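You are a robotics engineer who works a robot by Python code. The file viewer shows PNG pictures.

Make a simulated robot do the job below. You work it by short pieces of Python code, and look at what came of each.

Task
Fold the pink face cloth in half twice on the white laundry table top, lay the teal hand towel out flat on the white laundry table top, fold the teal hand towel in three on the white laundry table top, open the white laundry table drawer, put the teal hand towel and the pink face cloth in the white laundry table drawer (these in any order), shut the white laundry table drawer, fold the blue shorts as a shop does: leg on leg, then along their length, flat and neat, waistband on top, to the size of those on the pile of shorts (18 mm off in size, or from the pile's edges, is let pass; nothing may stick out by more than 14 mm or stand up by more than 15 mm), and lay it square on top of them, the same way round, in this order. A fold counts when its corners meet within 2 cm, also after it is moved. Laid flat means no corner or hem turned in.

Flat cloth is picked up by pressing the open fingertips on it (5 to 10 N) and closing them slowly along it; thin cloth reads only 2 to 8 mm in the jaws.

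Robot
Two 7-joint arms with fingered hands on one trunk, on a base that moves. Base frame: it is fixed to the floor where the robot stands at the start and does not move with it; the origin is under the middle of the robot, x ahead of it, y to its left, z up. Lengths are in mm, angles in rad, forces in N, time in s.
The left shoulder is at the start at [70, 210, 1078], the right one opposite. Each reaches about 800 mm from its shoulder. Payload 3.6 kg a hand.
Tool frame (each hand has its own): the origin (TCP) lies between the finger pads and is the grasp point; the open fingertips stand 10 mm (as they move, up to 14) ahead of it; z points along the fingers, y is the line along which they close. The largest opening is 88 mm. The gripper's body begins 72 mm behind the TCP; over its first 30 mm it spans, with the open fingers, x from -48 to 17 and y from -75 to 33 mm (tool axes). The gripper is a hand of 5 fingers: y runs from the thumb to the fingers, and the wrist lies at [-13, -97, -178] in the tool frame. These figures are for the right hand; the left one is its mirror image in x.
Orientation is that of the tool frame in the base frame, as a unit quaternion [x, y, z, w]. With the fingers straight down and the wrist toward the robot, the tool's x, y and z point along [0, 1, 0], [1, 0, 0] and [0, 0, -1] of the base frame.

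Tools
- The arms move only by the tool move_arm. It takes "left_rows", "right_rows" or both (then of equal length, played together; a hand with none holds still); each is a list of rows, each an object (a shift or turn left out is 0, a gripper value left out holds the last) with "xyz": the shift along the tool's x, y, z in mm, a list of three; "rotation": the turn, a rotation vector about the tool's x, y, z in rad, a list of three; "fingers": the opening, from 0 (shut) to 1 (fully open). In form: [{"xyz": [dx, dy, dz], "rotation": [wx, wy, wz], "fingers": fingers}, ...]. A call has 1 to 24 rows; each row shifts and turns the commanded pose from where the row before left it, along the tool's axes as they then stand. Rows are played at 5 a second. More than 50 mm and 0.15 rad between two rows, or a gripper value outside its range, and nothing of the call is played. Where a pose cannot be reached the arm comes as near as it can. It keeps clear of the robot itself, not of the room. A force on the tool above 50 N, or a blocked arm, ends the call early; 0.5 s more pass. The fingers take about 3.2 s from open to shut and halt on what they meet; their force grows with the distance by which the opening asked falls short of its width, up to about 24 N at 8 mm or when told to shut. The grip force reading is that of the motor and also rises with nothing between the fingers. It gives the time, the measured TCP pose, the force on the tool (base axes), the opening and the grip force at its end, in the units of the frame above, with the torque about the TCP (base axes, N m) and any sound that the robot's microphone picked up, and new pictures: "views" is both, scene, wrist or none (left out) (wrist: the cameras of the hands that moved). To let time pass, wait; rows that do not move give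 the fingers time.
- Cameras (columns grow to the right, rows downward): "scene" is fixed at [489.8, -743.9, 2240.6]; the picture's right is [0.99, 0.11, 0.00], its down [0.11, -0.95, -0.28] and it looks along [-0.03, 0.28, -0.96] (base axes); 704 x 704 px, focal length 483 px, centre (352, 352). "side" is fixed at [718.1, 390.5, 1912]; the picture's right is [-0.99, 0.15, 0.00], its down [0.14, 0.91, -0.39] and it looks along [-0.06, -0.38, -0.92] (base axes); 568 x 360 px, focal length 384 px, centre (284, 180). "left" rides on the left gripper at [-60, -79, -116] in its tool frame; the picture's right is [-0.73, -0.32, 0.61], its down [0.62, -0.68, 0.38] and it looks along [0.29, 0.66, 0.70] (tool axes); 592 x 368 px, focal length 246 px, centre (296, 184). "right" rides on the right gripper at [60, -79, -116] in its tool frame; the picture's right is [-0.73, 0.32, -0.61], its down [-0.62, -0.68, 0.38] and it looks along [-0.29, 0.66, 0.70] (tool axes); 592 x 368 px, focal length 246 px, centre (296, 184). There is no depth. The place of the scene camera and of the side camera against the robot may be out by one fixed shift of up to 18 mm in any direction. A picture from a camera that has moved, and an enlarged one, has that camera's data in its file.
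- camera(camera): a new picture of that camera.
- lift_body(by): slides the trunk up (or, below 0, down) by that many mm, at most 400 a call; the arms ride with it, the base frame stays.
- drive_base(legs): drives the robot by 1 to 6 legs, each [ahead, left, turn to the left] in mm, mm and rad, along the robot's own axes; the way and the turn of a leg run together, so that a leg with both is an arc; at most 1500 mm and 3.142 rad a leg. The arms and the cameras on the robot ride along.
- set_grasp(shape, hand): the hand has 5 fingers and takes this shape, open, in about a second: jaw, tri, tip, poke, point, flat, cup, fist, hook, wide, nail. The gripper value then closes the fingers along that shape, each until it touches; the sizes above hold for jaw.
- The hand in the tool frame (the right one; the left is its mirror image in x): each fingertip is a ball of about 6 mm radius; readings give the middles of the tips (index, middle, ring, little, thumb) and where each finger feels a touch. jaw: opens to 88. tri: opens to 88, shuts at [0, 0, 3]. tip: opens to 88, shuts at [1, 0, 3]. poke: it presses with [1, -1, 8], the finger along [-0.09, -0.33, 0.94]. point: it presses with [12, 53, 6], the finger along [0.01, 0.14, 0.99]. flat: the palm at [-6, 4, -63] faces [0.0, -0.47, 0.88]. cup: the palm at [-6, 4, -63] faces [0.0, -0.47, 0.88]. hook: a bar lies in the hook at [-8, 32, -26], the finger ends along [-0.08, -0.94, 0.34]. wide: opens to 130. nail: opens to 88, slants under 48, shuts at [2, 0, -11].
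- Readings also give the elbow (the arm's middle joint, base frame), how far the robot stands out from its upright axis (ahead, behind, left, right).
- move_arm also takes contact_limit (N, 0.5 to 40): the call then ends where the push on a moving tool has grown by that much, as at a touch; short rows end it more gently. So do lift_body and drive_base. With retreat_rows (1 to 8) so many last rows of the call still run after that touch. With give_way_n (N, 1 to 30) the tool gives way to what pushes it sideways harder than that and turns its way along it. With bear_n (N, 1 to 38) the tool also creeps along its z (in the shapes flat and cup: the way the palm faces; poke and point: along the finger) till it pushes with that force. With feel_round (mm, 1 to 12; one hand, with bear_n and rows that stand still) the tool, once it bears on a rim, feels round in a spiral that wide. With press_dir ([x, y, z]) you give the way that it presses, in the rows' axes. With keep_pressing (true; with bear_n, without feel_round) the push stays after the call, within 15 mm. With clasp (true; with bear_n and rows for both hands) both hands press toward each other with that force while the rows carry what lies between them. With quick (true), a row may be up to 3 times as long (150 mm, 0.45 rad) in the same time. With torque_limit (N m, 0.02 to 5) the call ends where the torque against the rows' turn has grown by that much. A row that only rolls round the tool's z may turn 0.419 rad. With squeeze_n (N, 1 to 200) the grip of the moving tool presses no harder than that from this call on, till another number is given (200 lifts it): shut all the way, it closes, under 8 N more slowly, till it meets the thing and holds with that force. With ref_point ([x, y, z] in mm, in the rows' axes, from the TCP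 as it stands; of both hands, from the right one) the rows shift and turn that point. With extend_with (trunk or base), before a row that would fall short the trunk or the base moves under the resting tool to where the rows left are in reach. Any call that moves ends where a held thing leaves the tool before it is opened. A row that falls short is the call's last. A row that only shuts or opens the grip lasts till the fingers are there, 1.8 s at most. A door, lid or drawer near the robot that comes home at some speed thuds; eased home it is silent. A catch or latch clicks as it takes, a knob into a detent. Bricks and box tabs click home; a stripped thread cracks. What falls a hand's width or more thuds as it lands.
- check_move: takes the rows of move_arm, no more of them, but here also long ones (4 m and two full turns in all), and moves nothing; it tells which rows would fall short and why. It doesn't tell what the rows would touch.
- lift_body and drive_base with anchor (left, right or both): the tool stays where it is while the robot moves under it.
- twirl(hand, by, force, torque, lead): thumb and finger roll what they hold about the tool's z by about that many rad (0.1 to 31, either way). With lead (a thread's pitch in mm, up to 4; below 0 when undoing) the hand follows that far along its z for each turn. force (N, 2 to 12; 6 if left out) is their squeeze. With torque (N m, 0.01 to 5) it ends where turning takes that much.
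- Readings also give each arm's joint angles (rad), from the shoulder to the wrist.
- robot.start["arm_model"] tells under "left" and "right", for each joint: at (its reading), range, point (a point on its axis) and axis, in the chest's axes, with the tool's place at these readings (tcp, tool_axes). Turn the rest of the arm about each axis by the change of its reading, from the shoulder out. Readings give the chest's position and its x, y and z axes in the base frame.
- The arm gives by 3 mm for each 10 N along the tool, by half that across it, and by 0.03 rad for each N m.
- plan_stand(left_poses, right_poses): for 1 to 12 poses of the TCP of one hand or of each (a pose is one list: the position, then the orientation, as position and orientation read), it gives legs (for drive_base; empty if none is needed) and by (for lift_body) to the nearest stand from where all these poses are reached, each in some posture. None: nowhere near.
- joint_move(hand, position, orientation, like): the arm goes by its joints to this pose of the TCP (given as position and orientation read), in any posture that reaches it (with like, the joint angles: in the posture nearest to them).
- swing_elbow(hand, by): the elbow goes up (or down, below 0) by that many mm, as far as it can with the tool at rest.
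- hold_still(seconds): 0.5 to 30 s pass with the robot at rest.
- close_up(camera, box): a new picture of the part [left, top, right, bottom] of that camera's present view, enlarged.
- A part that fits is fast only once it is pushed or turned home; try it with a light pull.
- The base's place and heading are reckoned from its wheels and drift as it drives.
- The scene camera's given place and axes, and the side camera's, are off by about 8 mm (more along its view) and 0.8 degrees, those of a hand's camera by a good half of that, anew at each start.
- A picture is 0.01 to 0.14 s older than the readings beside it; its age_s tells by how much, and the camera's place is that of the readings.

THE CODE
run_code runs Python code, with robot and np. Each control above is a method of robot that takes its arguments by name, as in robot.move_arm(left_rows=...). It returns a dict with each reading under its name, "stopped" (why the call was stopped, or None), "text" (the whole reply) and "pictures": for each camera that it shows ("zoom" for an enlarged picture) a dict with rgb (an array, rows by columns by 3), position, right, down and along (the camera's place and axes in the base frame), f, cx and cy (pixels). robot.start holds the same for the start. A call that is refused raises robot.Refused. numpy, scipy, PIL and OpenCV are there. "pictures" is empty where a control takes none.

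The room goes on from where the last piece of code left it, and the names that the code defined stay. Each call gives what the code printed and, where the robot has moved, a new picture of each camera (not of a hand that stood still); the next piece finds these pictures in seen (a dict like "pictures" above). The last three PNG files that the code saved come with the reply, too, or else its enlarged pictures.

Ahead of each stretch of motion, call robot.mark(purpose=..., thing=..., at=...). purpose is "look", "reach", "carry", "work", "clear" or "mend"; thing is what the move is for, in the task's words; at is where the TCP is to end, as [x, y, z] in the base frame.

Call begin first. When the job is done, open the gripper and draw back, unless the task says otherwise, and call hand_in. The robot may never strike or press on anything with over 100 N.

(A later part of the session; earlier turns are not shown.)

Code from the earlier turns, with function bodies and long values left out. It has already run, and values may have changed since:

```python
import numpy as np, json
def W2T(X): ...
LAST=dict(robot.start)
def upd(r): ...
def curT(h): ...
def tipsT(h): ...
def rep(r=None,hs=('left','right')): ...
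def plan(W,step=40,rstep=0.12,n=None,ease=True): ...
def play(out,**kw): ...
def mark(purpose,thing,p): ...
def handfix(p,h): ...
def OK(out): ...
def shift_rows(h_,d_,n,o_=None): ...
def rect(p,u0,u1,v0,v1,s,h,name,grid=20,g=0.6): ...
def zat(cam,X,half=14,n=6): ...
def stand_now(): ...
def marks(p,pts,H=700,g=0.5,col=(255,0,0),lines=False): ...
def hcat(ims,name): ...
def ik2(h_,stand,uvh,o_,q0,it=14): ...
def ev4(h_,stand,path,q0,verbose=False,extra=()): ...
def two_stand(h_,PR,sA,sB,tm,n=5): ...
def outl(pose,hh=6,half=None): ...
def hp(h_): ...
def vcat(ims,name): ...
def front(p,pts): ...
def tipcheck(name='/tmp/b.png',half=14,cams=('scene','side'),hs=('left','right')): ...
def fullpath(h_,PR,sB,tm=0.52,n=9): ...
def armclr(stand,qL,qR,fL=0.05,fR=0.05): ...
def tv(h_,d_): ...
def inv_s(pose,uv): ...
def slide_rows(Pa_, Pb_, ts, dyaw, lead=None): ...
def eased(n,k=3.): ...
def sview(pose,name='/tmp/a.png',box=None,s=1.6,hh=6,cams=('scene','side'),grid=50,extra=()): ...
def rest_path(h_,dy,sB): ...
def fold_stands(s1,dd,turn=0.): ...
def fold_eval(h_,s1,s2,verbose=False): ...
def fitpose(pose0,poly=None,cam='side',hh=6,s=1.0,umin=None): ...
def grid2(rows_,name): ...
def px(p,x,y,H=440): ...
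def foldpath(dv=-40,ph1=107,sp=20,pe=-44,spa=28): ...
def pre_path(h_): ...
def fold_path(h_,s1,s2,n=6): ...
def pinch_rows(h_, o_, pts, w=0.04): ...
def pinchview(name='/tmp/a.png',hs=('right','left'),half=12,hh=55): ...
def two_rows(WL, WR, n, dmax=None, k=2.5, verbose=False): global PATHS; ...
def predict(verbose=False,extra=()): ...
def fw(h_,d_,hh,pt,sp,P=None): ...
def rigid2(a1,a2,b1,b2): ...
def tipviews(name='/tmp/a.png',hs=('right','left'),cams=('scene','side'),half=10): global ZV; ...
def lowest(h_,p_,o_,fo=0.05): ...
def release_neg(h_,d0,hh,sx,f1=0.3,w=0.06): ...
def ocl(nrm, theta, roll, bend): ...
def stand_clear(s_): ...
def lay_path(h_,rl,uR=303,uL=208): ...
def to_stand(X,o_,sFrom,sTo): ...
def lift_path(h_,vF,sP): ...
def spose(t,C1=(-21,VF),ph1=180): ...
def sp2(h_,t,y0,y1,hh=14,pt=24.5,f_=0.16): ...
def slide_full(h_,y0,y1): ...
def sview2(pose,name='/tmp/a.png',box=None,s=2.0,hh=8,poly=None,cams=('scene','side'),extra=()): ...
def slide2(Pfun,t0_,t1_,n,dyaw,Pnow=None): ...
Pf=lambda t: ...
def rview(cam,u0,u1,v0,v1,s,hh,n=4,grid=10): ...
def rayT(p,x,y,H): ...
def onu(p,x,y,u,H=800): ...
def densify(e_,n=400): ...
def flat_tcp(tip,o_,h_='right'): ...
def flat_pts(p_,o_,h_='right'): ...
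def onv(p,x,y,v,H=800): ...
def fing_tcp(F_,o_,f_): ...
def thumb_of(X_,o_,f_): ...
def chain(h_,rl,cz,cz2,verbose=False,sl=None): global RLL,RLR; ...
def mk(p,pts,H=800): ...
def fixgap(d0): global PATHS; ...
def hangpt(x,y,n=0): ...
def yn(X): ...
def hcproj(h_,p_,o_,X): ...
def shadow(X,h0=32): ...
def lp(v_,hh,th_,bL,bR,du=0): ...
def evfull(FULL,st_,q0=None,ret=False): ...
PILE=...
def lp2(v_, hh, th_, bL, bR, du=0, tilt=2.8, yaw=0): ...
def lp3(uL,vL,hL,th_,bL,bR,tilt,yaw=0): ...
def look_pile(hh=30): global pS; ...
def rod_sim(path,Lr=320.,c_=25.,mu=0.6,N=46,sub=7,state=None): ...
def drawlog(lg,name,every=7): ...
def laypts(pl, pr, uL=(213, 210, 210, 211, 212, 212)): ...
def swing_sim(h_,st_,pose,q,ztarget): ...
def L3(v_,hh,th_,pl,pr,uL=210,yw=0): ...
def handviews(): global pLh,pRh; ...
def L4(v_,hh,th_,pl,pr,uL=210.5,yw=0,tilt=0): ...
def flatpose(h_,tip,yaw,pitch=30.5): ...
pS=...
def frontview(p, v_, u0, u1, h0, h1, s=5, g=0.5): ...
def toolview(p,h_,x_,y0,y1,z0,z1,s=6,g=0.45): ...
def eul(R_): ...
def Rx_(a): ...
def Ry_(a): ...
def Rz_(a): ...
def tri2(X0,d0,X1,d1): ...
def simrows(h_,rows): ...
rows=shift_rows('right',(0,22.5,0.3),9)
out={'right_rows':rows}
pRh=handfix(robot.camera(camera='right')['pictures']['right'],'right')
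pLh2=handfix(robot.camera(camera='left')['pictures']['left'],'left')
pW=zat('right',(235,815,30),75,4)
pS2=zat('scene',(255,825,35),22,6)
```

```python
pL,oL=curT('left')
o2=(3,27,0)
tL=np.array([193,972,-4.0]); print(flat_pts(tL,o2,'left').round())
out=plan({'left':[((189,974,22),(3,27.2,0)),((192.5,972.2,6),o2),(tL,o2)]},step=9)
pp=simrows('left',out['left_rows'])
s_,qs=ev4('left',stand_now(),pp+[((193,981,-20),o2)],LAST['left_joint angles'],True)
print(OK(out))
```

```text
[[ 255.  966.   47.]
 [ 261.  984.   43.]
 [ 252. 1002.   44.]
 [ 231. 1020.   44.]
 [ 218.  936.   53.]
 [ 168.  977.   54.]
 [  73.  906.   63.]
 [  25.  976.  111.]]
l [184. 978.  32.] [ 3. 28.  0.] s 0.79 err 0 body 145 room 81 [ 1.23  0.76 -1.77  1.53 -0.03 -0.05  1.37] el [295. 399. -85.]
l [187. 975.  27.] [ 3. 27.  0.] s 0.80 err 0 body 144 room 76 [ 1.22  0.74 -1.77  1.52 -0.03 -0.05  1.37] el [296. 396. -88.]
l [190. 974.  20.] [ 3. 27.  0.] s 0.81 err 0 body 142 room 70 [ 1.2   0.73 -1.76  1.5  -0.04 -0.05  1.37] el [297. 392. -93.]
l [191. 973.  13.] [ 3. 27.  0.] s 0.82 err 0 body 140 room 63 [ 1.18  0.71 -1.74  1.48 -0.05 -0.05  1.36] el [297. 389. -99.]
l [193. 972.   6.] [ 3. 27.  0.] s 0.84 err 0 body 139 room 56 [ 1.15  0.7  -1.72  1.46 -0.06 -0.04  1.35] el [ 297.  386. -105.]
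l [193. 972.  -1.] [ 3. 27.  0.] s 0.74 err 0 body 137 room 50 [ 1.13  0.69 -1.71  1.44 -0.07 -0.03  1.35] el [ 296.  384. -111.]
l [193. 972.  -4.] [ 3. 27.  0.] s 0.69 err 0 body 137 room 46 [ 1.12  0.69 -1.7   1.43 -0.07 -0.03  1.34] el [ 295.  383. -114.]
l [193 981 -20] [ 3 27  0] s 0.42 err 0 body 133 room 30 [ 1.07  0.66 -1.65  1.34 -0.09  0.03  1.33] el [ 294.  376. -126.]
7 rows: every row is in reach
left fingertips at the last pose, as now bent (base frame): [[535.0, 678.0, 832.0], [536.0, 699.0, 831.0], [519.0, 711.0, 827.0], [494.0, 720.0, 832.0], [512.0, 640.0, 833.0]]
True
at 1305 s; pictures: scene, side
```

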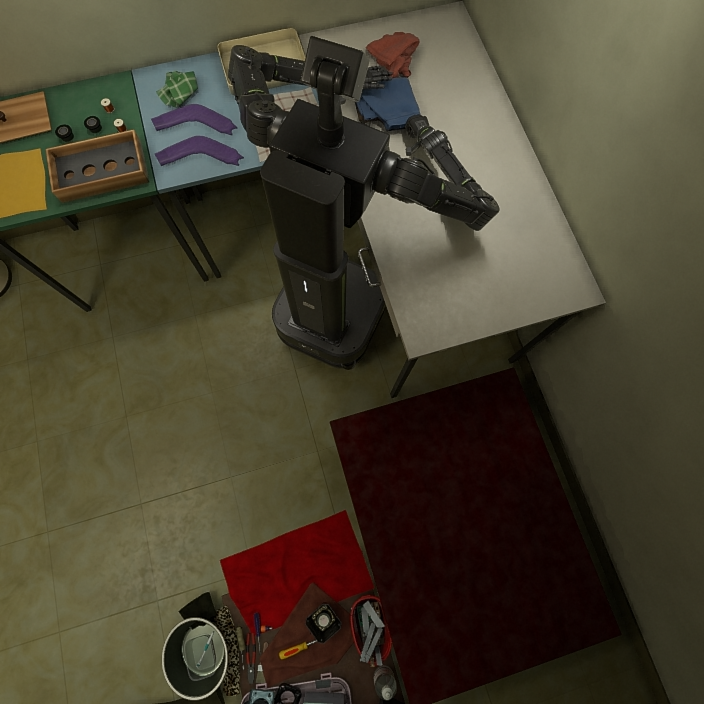

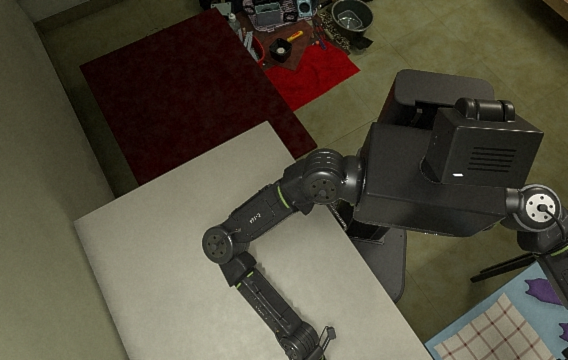

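```python
o2=(3,31.5,0)
tL=np.array([203,972,-5.0]); print(flat_pts(tL,o2,'left').round())
out=plan({'left':[((194,974,22),(3,29.5,0)),((202,972.2,6),(3,31.3,0)),(tL,o2)]},step=9)
pp=simrows('left',out['left_rows'])
s_,qs=ev4('left',stand_now(),pp+[((203,981,-20),o2)],LAST['left_joint angles'],True)
if s_>0.2 and OK(out):
    mark('work','blue shorts',(203,981,-16))
    r=play(out); rep(r,('left',))
    if not r['stopped']:
        rows=[{} for _ in range(4)]+shift_rows('left',(0,9,0),5)+[{}]
        rows=[{'xyz':r_.get('xyz',[0,0,0])} for r_ in rows]
        r=upd(robot.move_arm(left_rows=rows,bear_n=5)); rep(r); print(r['text'][-700:])
look_pile(40)
pRh=handfix(robot.camera(camera='right')['pictures']['right'],'right'); pLh2=handfix(robot.camera(camera='left')['pictures']['left'],'left')
vcat([marks(pRh,PILE,H=500,lines=True),marks(pLh2,PILE,H=500,lines=True)],'/tmp/c.png')
```

```text
[[ 261.  966.   50.]
 [ 268.  984.   47.]
 [ 258. 1002.   48.]
 [ 237. 1020.   46.]
 [ 224.  935.   54.]
 [ 173.  976.   51.]
 [  78.  905.   53.]
 [  27.  976.   96.]]
l [185. 978.  32.] [ 3. 28.  0.] s 0.81 err 0 body 145 room 81 [ 1.22  0.76 -1.76  1.52 -0.03 -0.04  1.37] el [293. 400. -87.]
l [189. 976.  28.] [ 3. 29.  0.] s 0.85 err 0 body 143 room 75 [ 1.18  0.75 -1.72  1.51 -0.05 -0.04  1.36] el [293. 397. -96.]
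l [193. 974.  23.] [ 3. 29.  0.] s 0.89 err 0 body 141 room 68 [ 1.14  0.73 -1.67  1.49 -0.07 -0.04  1.35] el [ 291.  393. -105.]
l [197. 973.  17.] [ 3. 30.  0.] s 0.94 err 0 body 139 room 61 [ 1.09  0.72 -1.62  1.46 -0.09 -0.02  1.33] el [ 289.  389. -115.]
l [200. 972.  11.] [ 3. 31.  0.] s 0.80 err 0 body 136 room 53 [ 1.05  0.7  -1.57  1.44 -0.11 -0.01  1.32] el [ 287.  385. -126.]
l [202. 972.   5.] [ 3. 31.  0.] s 0.68 err 0 body 134 room 46 [ 1.01  0.68 -1.54  1.41 -0.13  0.    1.3 ] el [ 285.  381. -134.]
l [203. 972.  -2.] [ 3. 31.  0.] s 0.57 err 0 body 132 room 39 [ 0.98  0.67 -1.52  1.39 -0.14  0.02  1.29] el [ 283.  378. -140.]
l [203. 972.  -5.] [ 3. 32.  0.] s 0.51 err 0 body 131 room 36 [ 0.97  0.67 -1.51  1.38 -0.14  0.02  1.29] el [ 283.  377. -143.]
l [203 981 -20] [ 3. 32.  0.] s 0.26 err 0 body 127 room 21 [ 0.93  0.64 -1.47  1.3  -0.16  0.08  1.27] el [ 282.  369. -153.]
8 rows: every row is in reach
left fingertips at the last pose, as now bent (base frame): [[540.0, 680.0, 835.0], [541.0, 701.0, 835.0], [525.0, 713.0, 831.0], [499.0, 722.0, 834.0], [517.0, 642.0, 833.0]]
left T [202.7 971.6  -5. ] o [ 3.2 31.4 -0.2] F [-1.3, 1.9, 0.3] w 0.0 g 0.2 q [ 0.97  0.69 -1.51  1.42 -0.14  0.01  1.28]
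t 1306.6 chest z 1138.3
left T [203.  980.9 -13.9] o [ 3.2 31.3 -0.1] F [-0.8, -0.4, 2.0] w 0.0 g 0.1 q [ 0.95  0.67 -1.48  1.35 -0.14  0.05  1.27]
right T [266.2 797.5  20. ] o [91.  25.9 -0.1] F [0.0, -0.4, -0.1] w 4.2 g 0.1 q [ 0.56  0.83 -1.03  1.9   0.51 -0.44  0.42]
t 1309.3 chest z 1138.3
 0.22, -0.045]
right_force: [0.0, -0.4, -0.1]
right_ft_torque: [0.04, -0.04, 0.0]
right_gripper_width: 4.2
right_grasp_force: 0.1
right_shape: jaw
right_fingertips: [[4.4, 7.7, 3.2], [-8.7, 8.4, 3.3], [-23.0, 8.0, 0.1], [-36.3, 9.7, -10.0], [-0.4, -8.5, 2.5]]
right_joint angles: [0.562, 0.826, -1.035, 1.902, 0.51, -0.442, 0.424]
right_elbow: [829.0, 126.0, 955.0]
left joints allow a turn about the tool's z of: [4.887, -1.745]
trunk travel left (down, up): [-674.0, 266.0]
robot x, y, heading: [363.9, 67.1, 1.25]
stands out: [680.0, 270.0, 450.0, 500.0]
chest position: [368.0, 68.9, 1138.3]
chest axes: [[0.3178, 0.9482, -0.0024], [-0.9482, 0.3178, 0.0002], [0.001, 0.0022, 1.0]]
stops so far: 1
at 1309 s; pictures: scene, left, side, a.png, b.png, c.png
```

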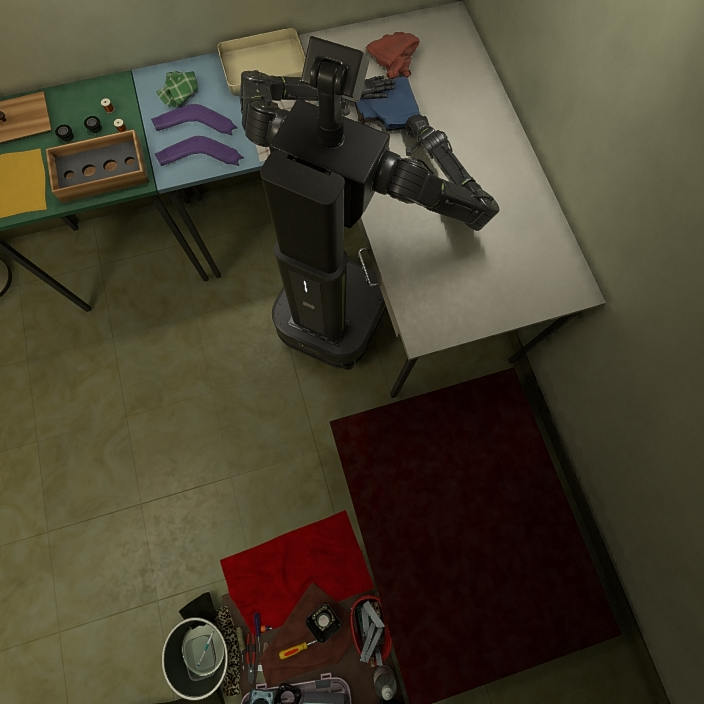

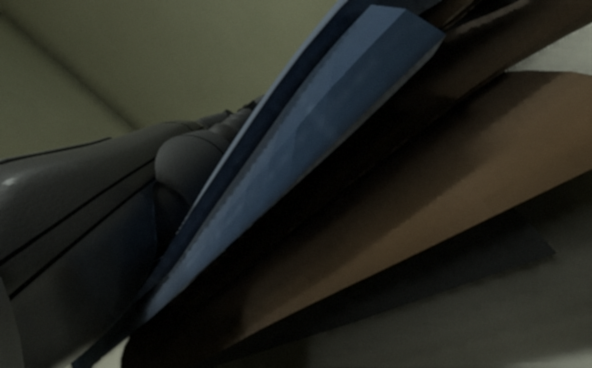

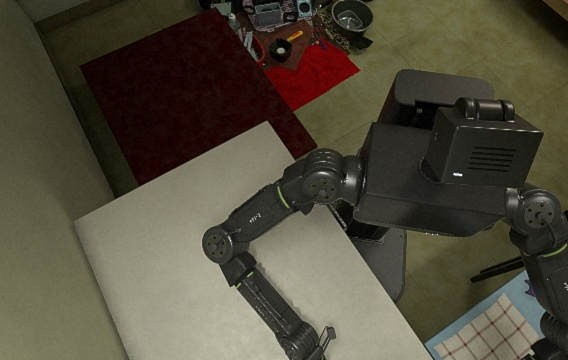

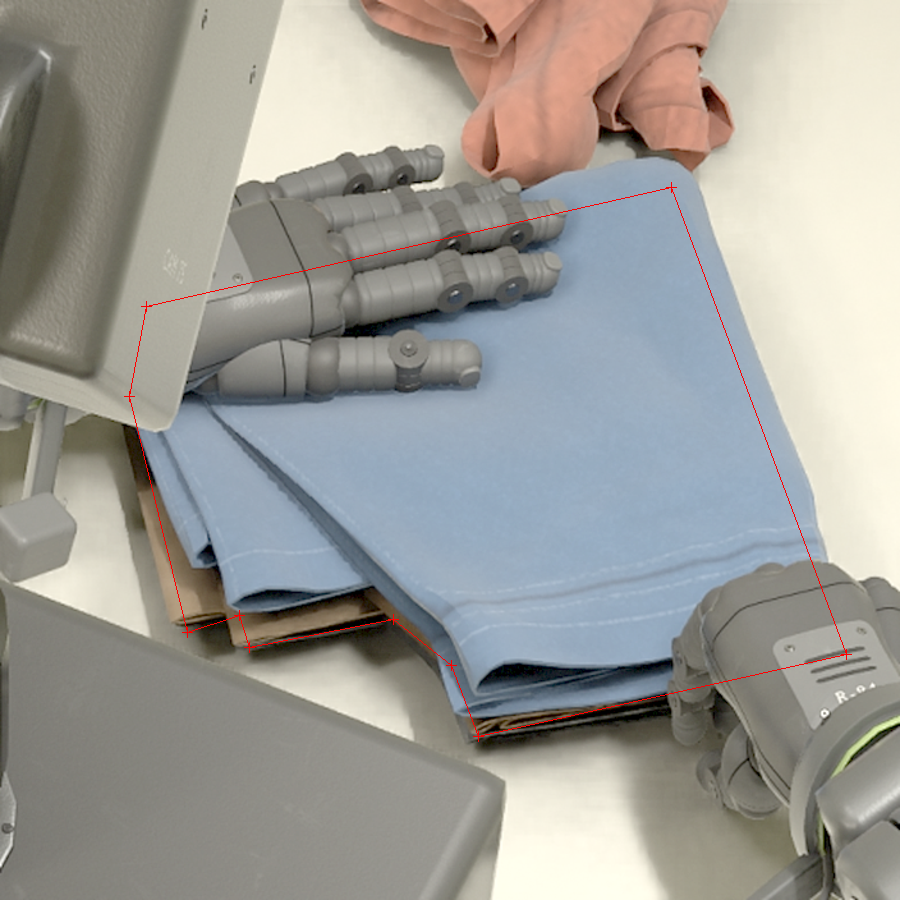

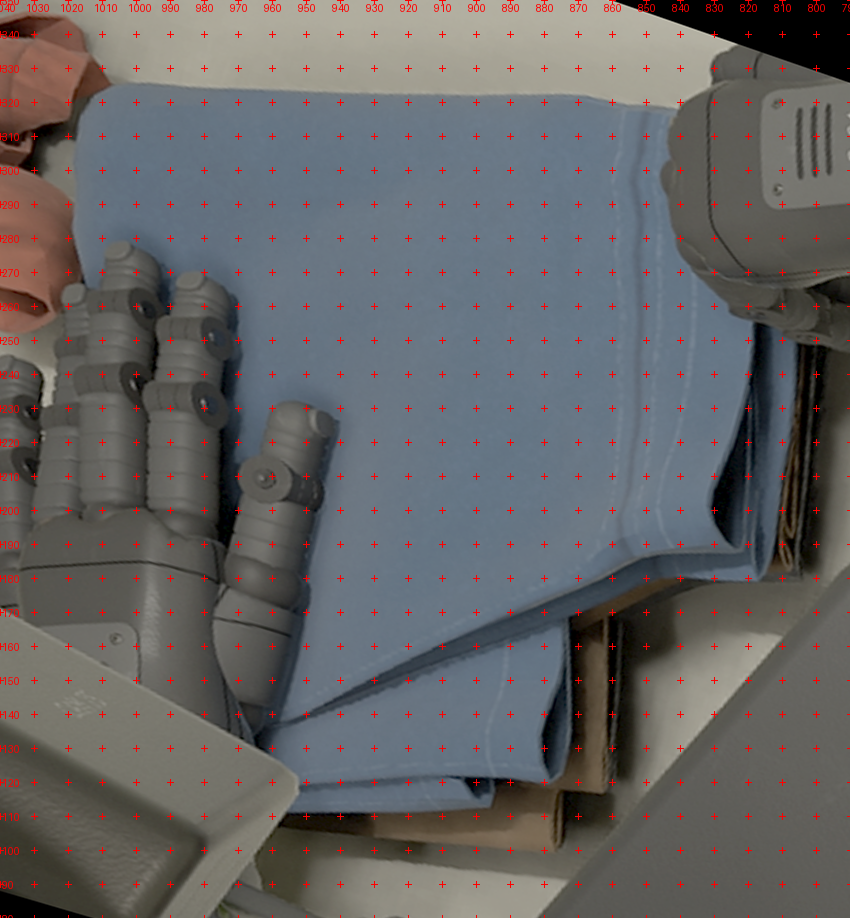

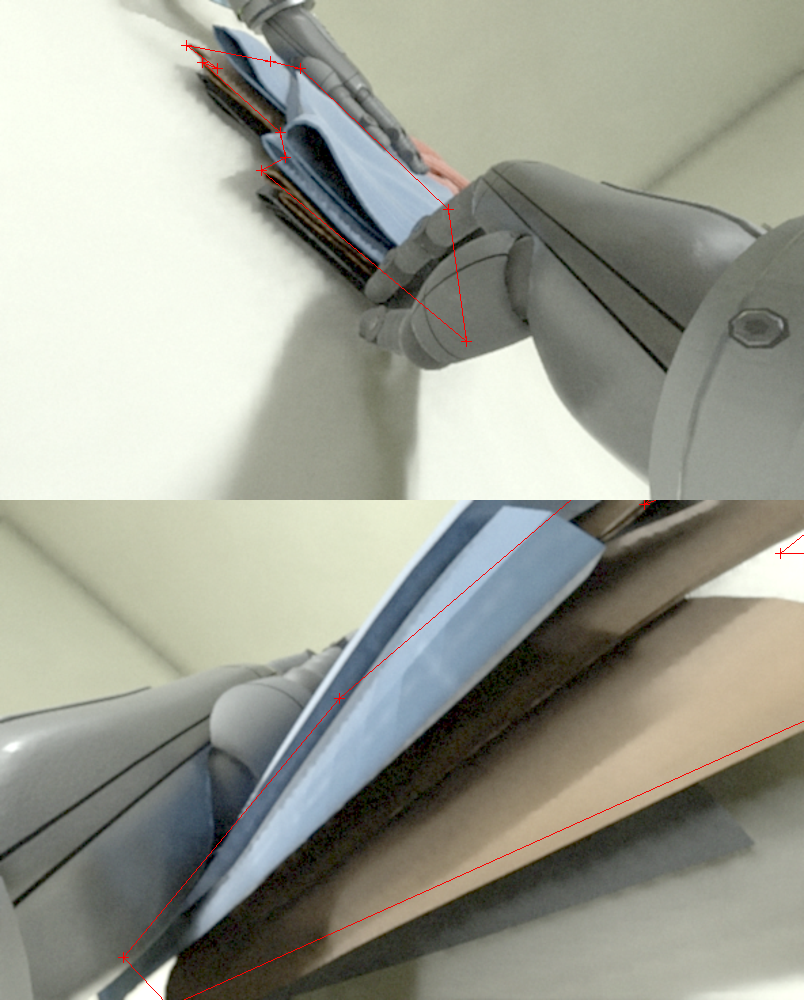

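```python
mark('work','blue shorts',(203,981,-18))
r=upd(robot.move_arm(left_rows=[{'xyz':[0,0,0]} for _ in range(6)],bear_n=12)); rep(r,('left',)); print(r['text'][:600])
print(tipsT('left').round(1))
pW=zat('right',(235,850,35),85,4)
marks(pW,[(190,820,22),(260,820,22),(319.5,818,22)],H=900,g=0.4).save('/tmp/a.png')
frontview(pW,820,150,300,-5,75,7,g=0.4).save('/tmp/b.png')
pLh2=handfix(robot.camera(camera='left')['pictures']['left'],'left'); marks(pLh2,PILE,H=736,lines=True).save('/tmp/c.png')
```

```text
left T [203.3 980.7 -21.5] o [ 3.2 31.3 -0.1] F [-1.4, 0.8, 6.2] w 0.0 g 0.0 q [ 0.93  0.66 -1.47  1.32 -0.15  0.07  1.25]
t 1311.3 chest z 1138.3
time: 1311.3
left_position: [480.8, 671.8, 758.5]
left_orientation: [0.511, 0.816, 0.228, 0.144]
left_force: [-1.4, 0.8, 6.2]
left_mean force: [-1.23, 0.68, 4.9]
left_ft_torque: [-0.18, 0.03, -0.18]
left_gripper_width: 0.0
left_grasp_force: 0.0
left_shape: flat
left_fingertips: [[-10.1, 81.3, -21.3], [9.0, 88.7, -17.2], [28.1, 83.1, -21.4], [45.4, 64.0, -30.9], [-32.6, 48.3, -39.1]]
left_joint angles: [0.93, 0.656, -1.468, 1.323, -0.147, 0.066, 1.255]
left_elbow: [101.0, 452.0, 985.0]
right_position: [609.6, 527.0, 800.1]
right_orientation: [-0.2, 0.954, 0.22, -0.045]
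right_force: [-0.1, -0.3,
[[ 262.1  973.9   39. ]
 [ 269.5  993.4   39.3]
 [ 261.6 1012.1   39.9]
 [ 239.4 1028.2   38.1]
 [ 226.   949.4   37.1]]
at 1312 s; pictures: scene, left, side, a.png, b.png, c.png
```

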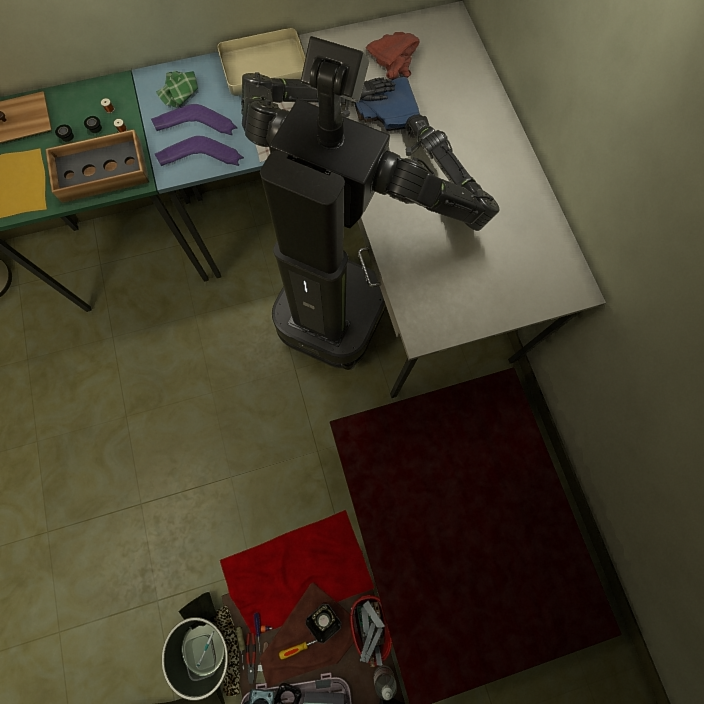

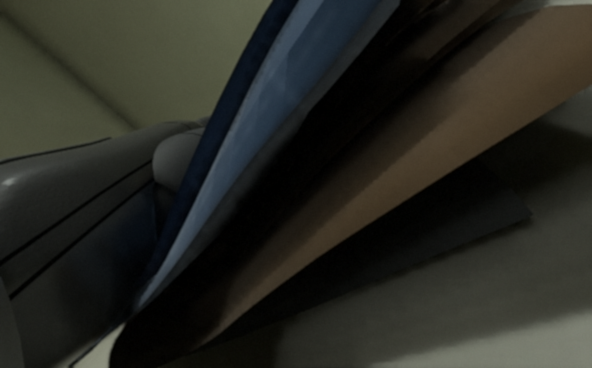

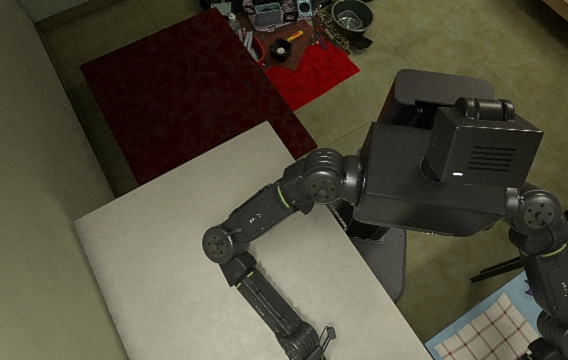

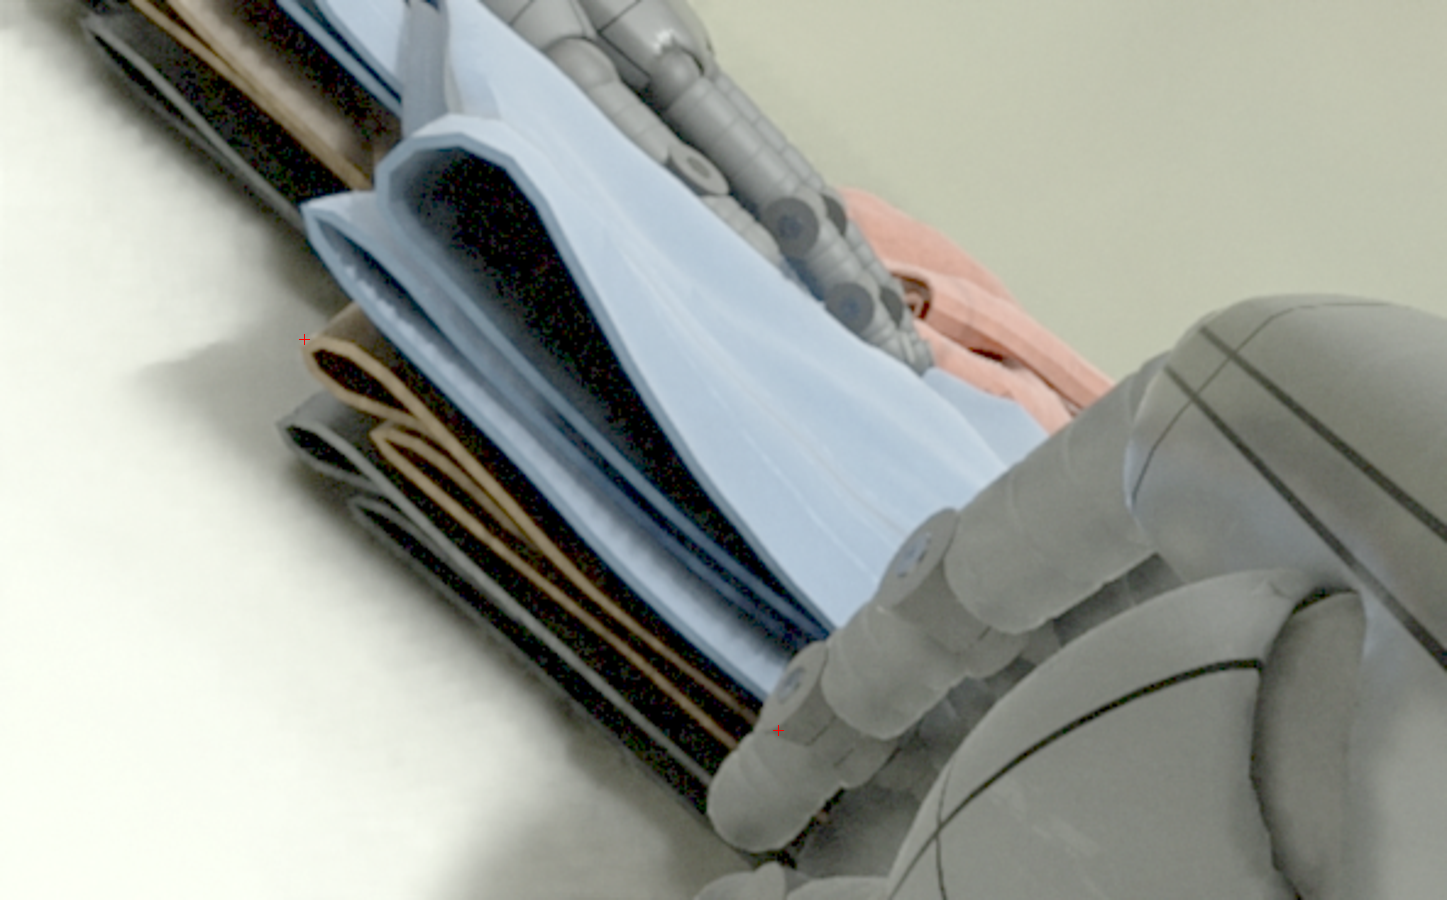

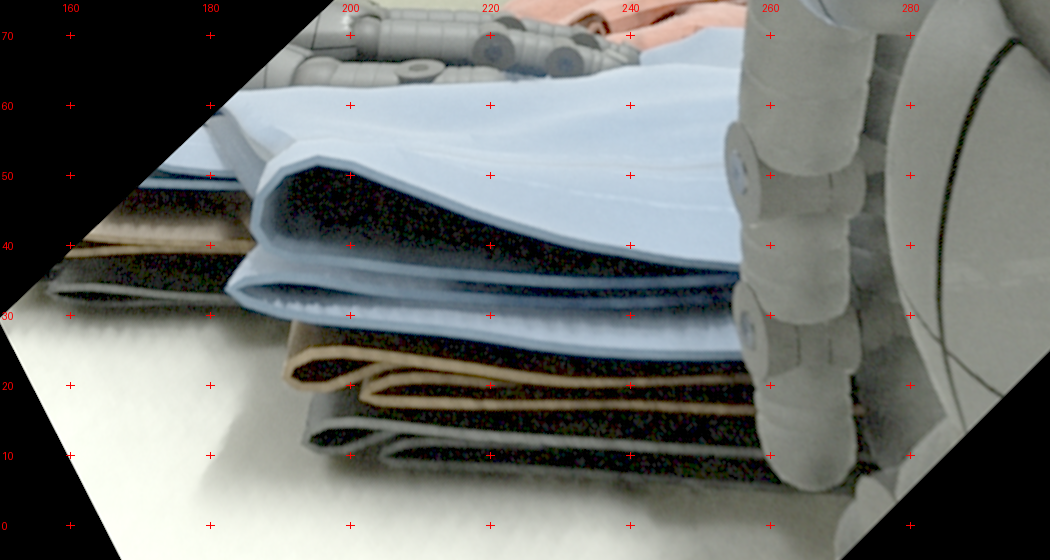

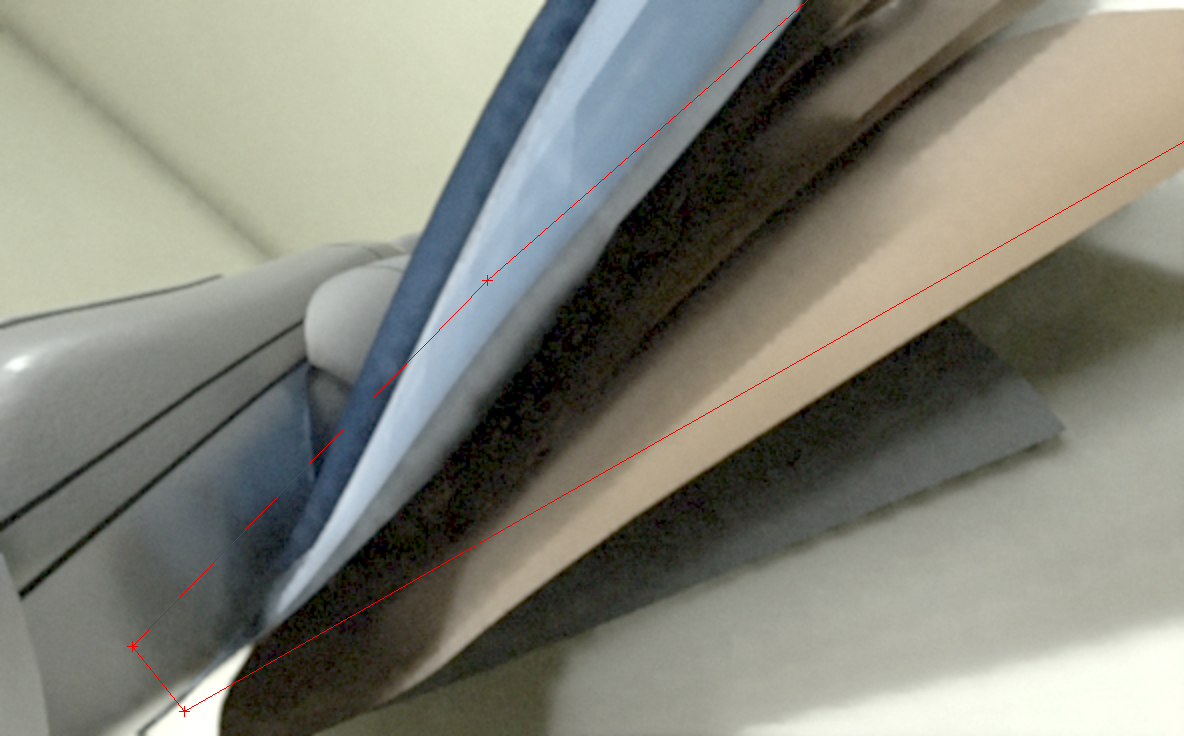

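```python
pL,oL=curT('left')
tL=np.array([150,1085,66.])
out=plan({'left':[(pL+[0,0,28],oL),(pL+[-3,4,56],oL),((182,1020,58),(3,29,0)),(tL,(3,26,0))]},step=16)
pp=simrows('left',out['left_rows'])
s_,qs=ev4('left',stand_now(),pp,LAST['left_joint angles'],True)
if s_>0.15 and OK(out):
    mark('clear','blue shorts',tL)
    r=play(out); rep(r)
look_pile(40)
pLh2=handfix(robot.camera(camera='left')['pictures']['left'],'left'); marks(pLh2,PILE,H=736,lines=True).save('/tmp/c.png'); print(W2T(np.array(pLh2['position'])))
```

```text
l [203. 981. -15.] [ 3. 31. -0.] s 0.35 err 0 body 128 room 26 [ 0.96  0.65 -1.49  1.31 -0.14  0.06  1.27] el [ 284.  371. -148.]
l [203. 981.  -3.] [ 3. 31. -0.] s 0.56 err 0 body 132 room 39 [ 1.    0.67 -1.53  1.35 -0.12  0.04  1.29] el [ 286.  376. -138.]
l [203. 981.  11.] [ 3. 31. -0.] s 0.79 err 0 body 135 room 53 [ 1.05  0.69 -1.57  1.4  -0.11  0.02  1.32] el [ 289.  382. -127.]
l [202. 983.  26.] [ 3. 31. -0.] s 0.96 err 0 body 138 room 67 [ 1.1   0.71 -1.61  1.43 -0.09  0.01  1.34] el [ 291.  388. -114.]
l [200. 986.  37.] [ 3. 31. -0.] s 0.93 err 0 body 141 room 78 [ 1.14  0.73 -1.64  1.46 -0.07  0.    1.35] el [ 292.  392. -104.]
l [195. 994.  46.] [ 3. 31. -0.] s 0.88 err 0 body 144 room 88 [ 1.2   0.75 -1.69  1.46 -0.05  0.02  1.37] el [294. 397. -91.]
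l [ 189. 1007.   53.] [ 3. 30. -0.] s 0.82 err 0 body 146 room 98 [ 1.26  0.76 -1.75  1.45 -0.03  0.05  1.4 ] el [296. 400. -78.]
l [ 182. 1019.   58.] [ 3. 29. -0.] s 0.77 err 0 body 147 room 104 [ 1.31  0.77 -1.8   1.43 -0.02  0.08  1.42] el [298. 403. -67.]
l [ 177. 1031.   60.] [ 3. 28. -0.] s 0.73 err 0 body 148 room 108 [ 1.34  0.77 -1.83  1.4  -0.02  0.12  1.43] el [298. 404. -61.]
l [ 171. 1042.   62.] [ 3. 28. -0.] s 0.70 err 0 body 149 room 111 [ 1.37  0.78 -1.86  1.37 -0.01  0.15  1.45] el [299. 405. -55.]
l [ 165. 1055.   64.] [ 3. 27. -0.] s 0.67 err 0 body 149 room 114 [ 1.39  0.78 -1.89  1.34 -0.01  0.2   1.46] el [300. 405. -50.]
l [ 159. 1067.   65.] [ 3. 27. -0.] s 0.65 err 0 body 149 room 116 [ 1.41  0.78 -1.91  1.29 -0.01  0.24  1.48] el [301. 405. -47.]
l [ 153. 1079.   66.] [ 3. 26. -0.] s 0.64 err 0 body 149 room 116 [ 1.42  0.78 -1.93  1.25 -0.01  0.28  1.48] el [301. 405. -45.]
l [ 150. 1085.   66.] [ 3. 26. -0.] s 0.63 err 0 body 149 room 115 [ 1.42  0.77 -1.93  1.22 -0.01  0.31  1.49] el [302. 404. -44.]
14 rows: every row is in reach
left fingertips at the last pose, as now bent (base frame): [[453.0, 766.0, 898.0], [454.0, 786.0, 897.0], [438.0, 801.0, 898.0], [411.0, 808.0, 899.0], [429.0, 728.0, 901.0]]
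left T [ 149.8 1085.3   64. ] o [ 2.7 26.3  0.3] F [-0.9, 1.3, -0.6] w 0.0 g 0.0 q [ 1.42  0.8  -1.93  1.26 -0.    0.3   1.46]
right T [266.  797.9  20. ] o [91.  25.9 -0.1] F [0.1, -0.2, -0.3] w 4.2 g 0.1 q [ 0.56  0.83 -1.03  1.9   0.51 -0.44  0.43]
t 1315.0 chest z 1138.3
[  41.851 1019.928  126.286]
at 1315 s; pictures: scene, left, side, a.png, b.png, c.png
```

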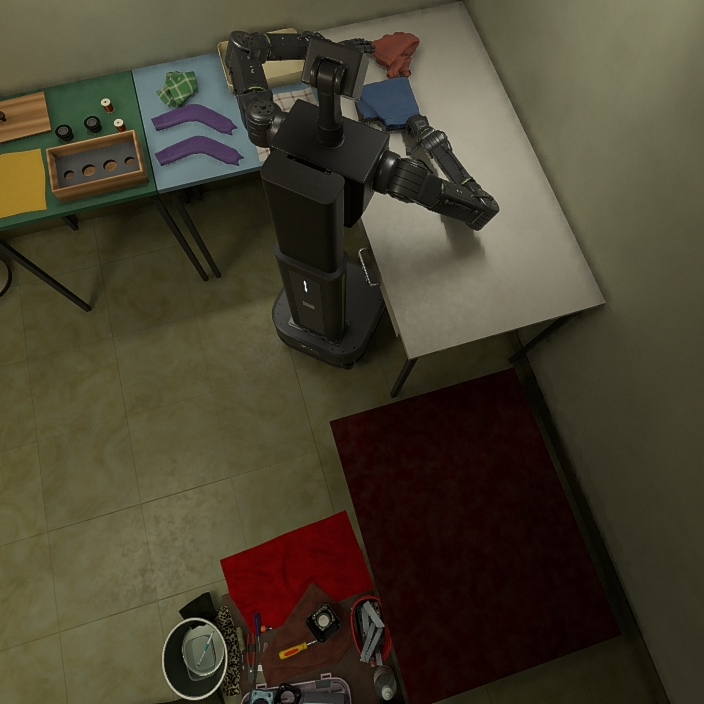

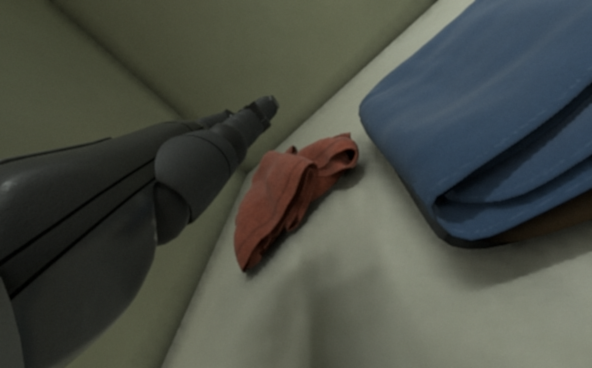

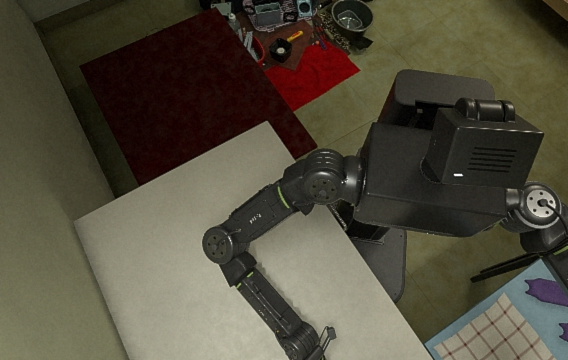

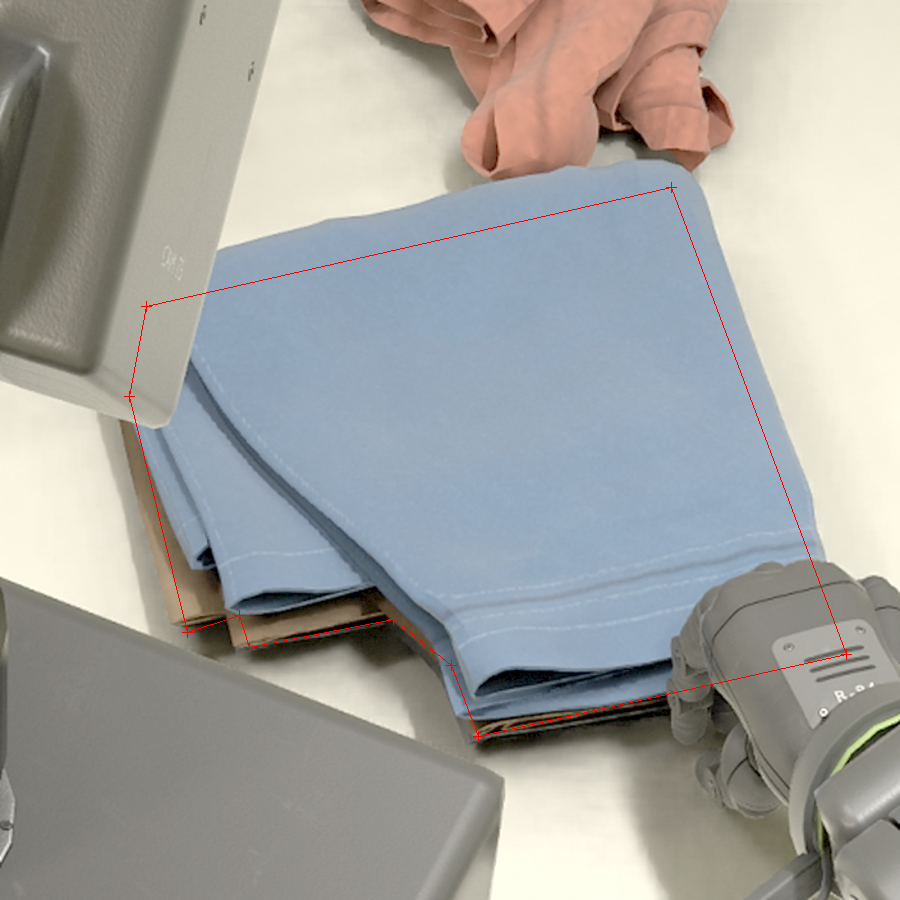

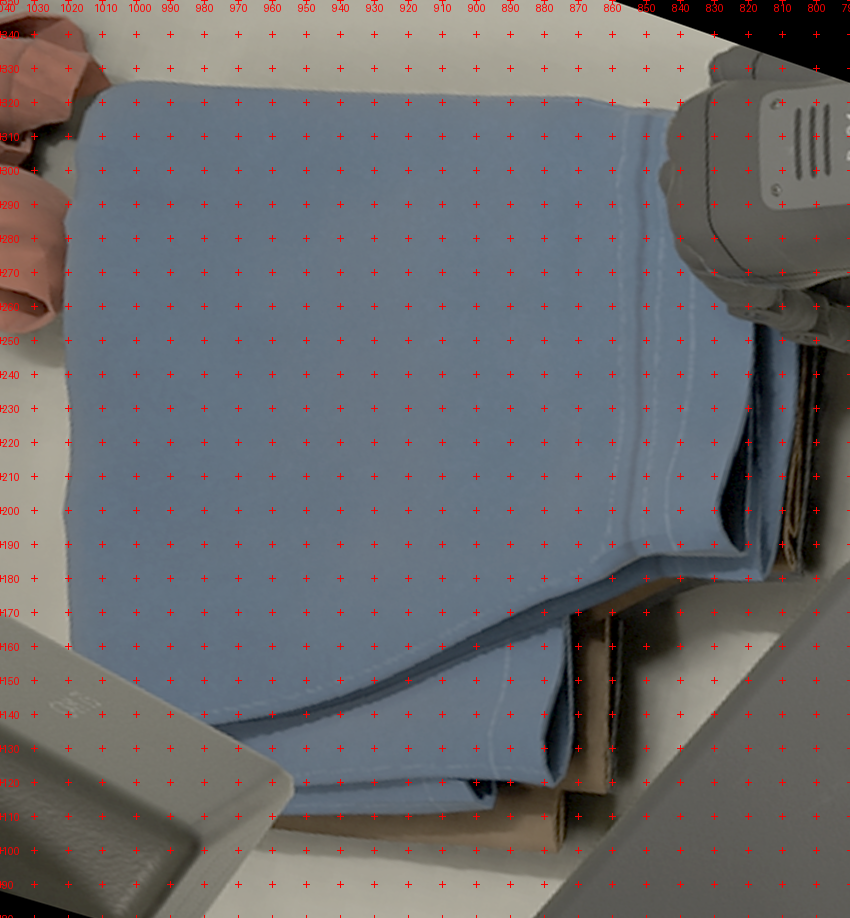

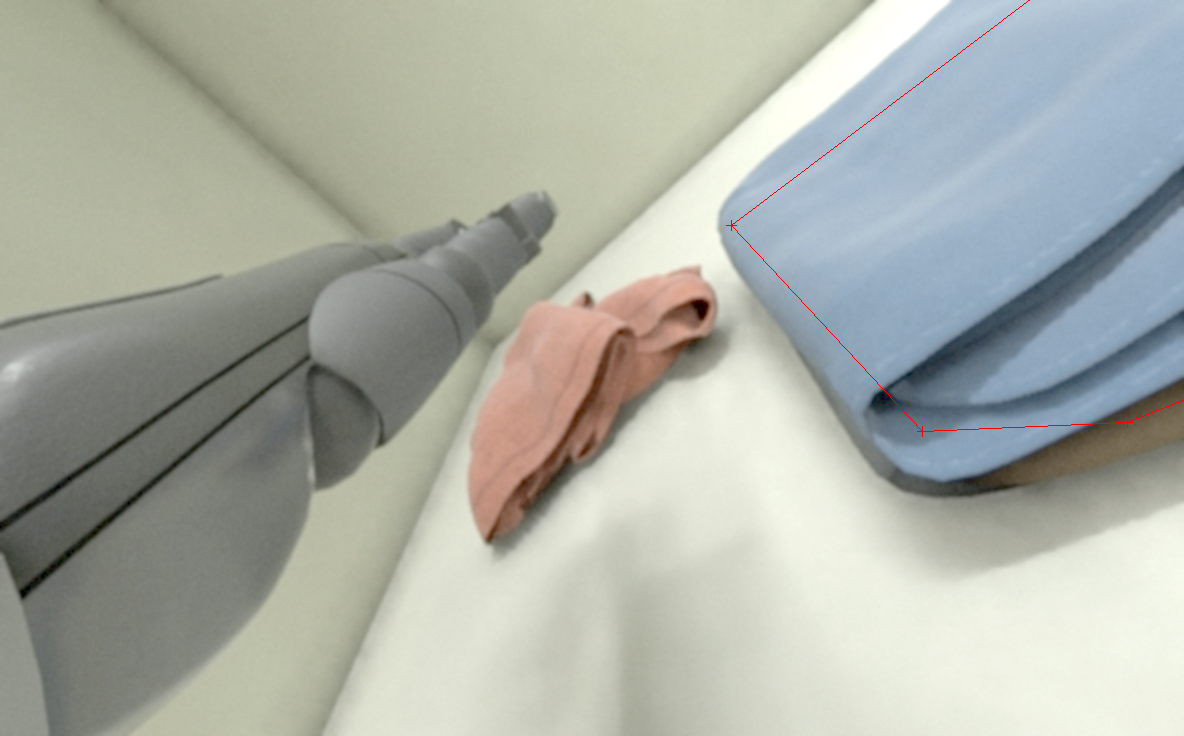

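```python
pLz=zat('left',(170,1005,35),95,4)
marks(pLz,[(120,1020,35),(330,1020,35),(330,1020,10),(120,1020,10),(120,1010,10),(330,1010,10)],H=900,lines=True,g=0.45).save('/tmp/a.png')
rect(pLz,110,340,960,1050,5,35,None,grid=10,g=0.45).save('/tmp/b.png')
pW=zat('right',(200,900,40),100,4)
hcat([frontview(pW,822,160,262,-5,70,6,g=0.4),frontview(pW,880,90,192,-5,70,6,g=0.4)],'/tmp/c.png'); print(W2T(np.array(pW['position'])))
```

```text
[213.96  680.322  89.953]
at 1315 s; pictures: a.png, b.png, c.png
```

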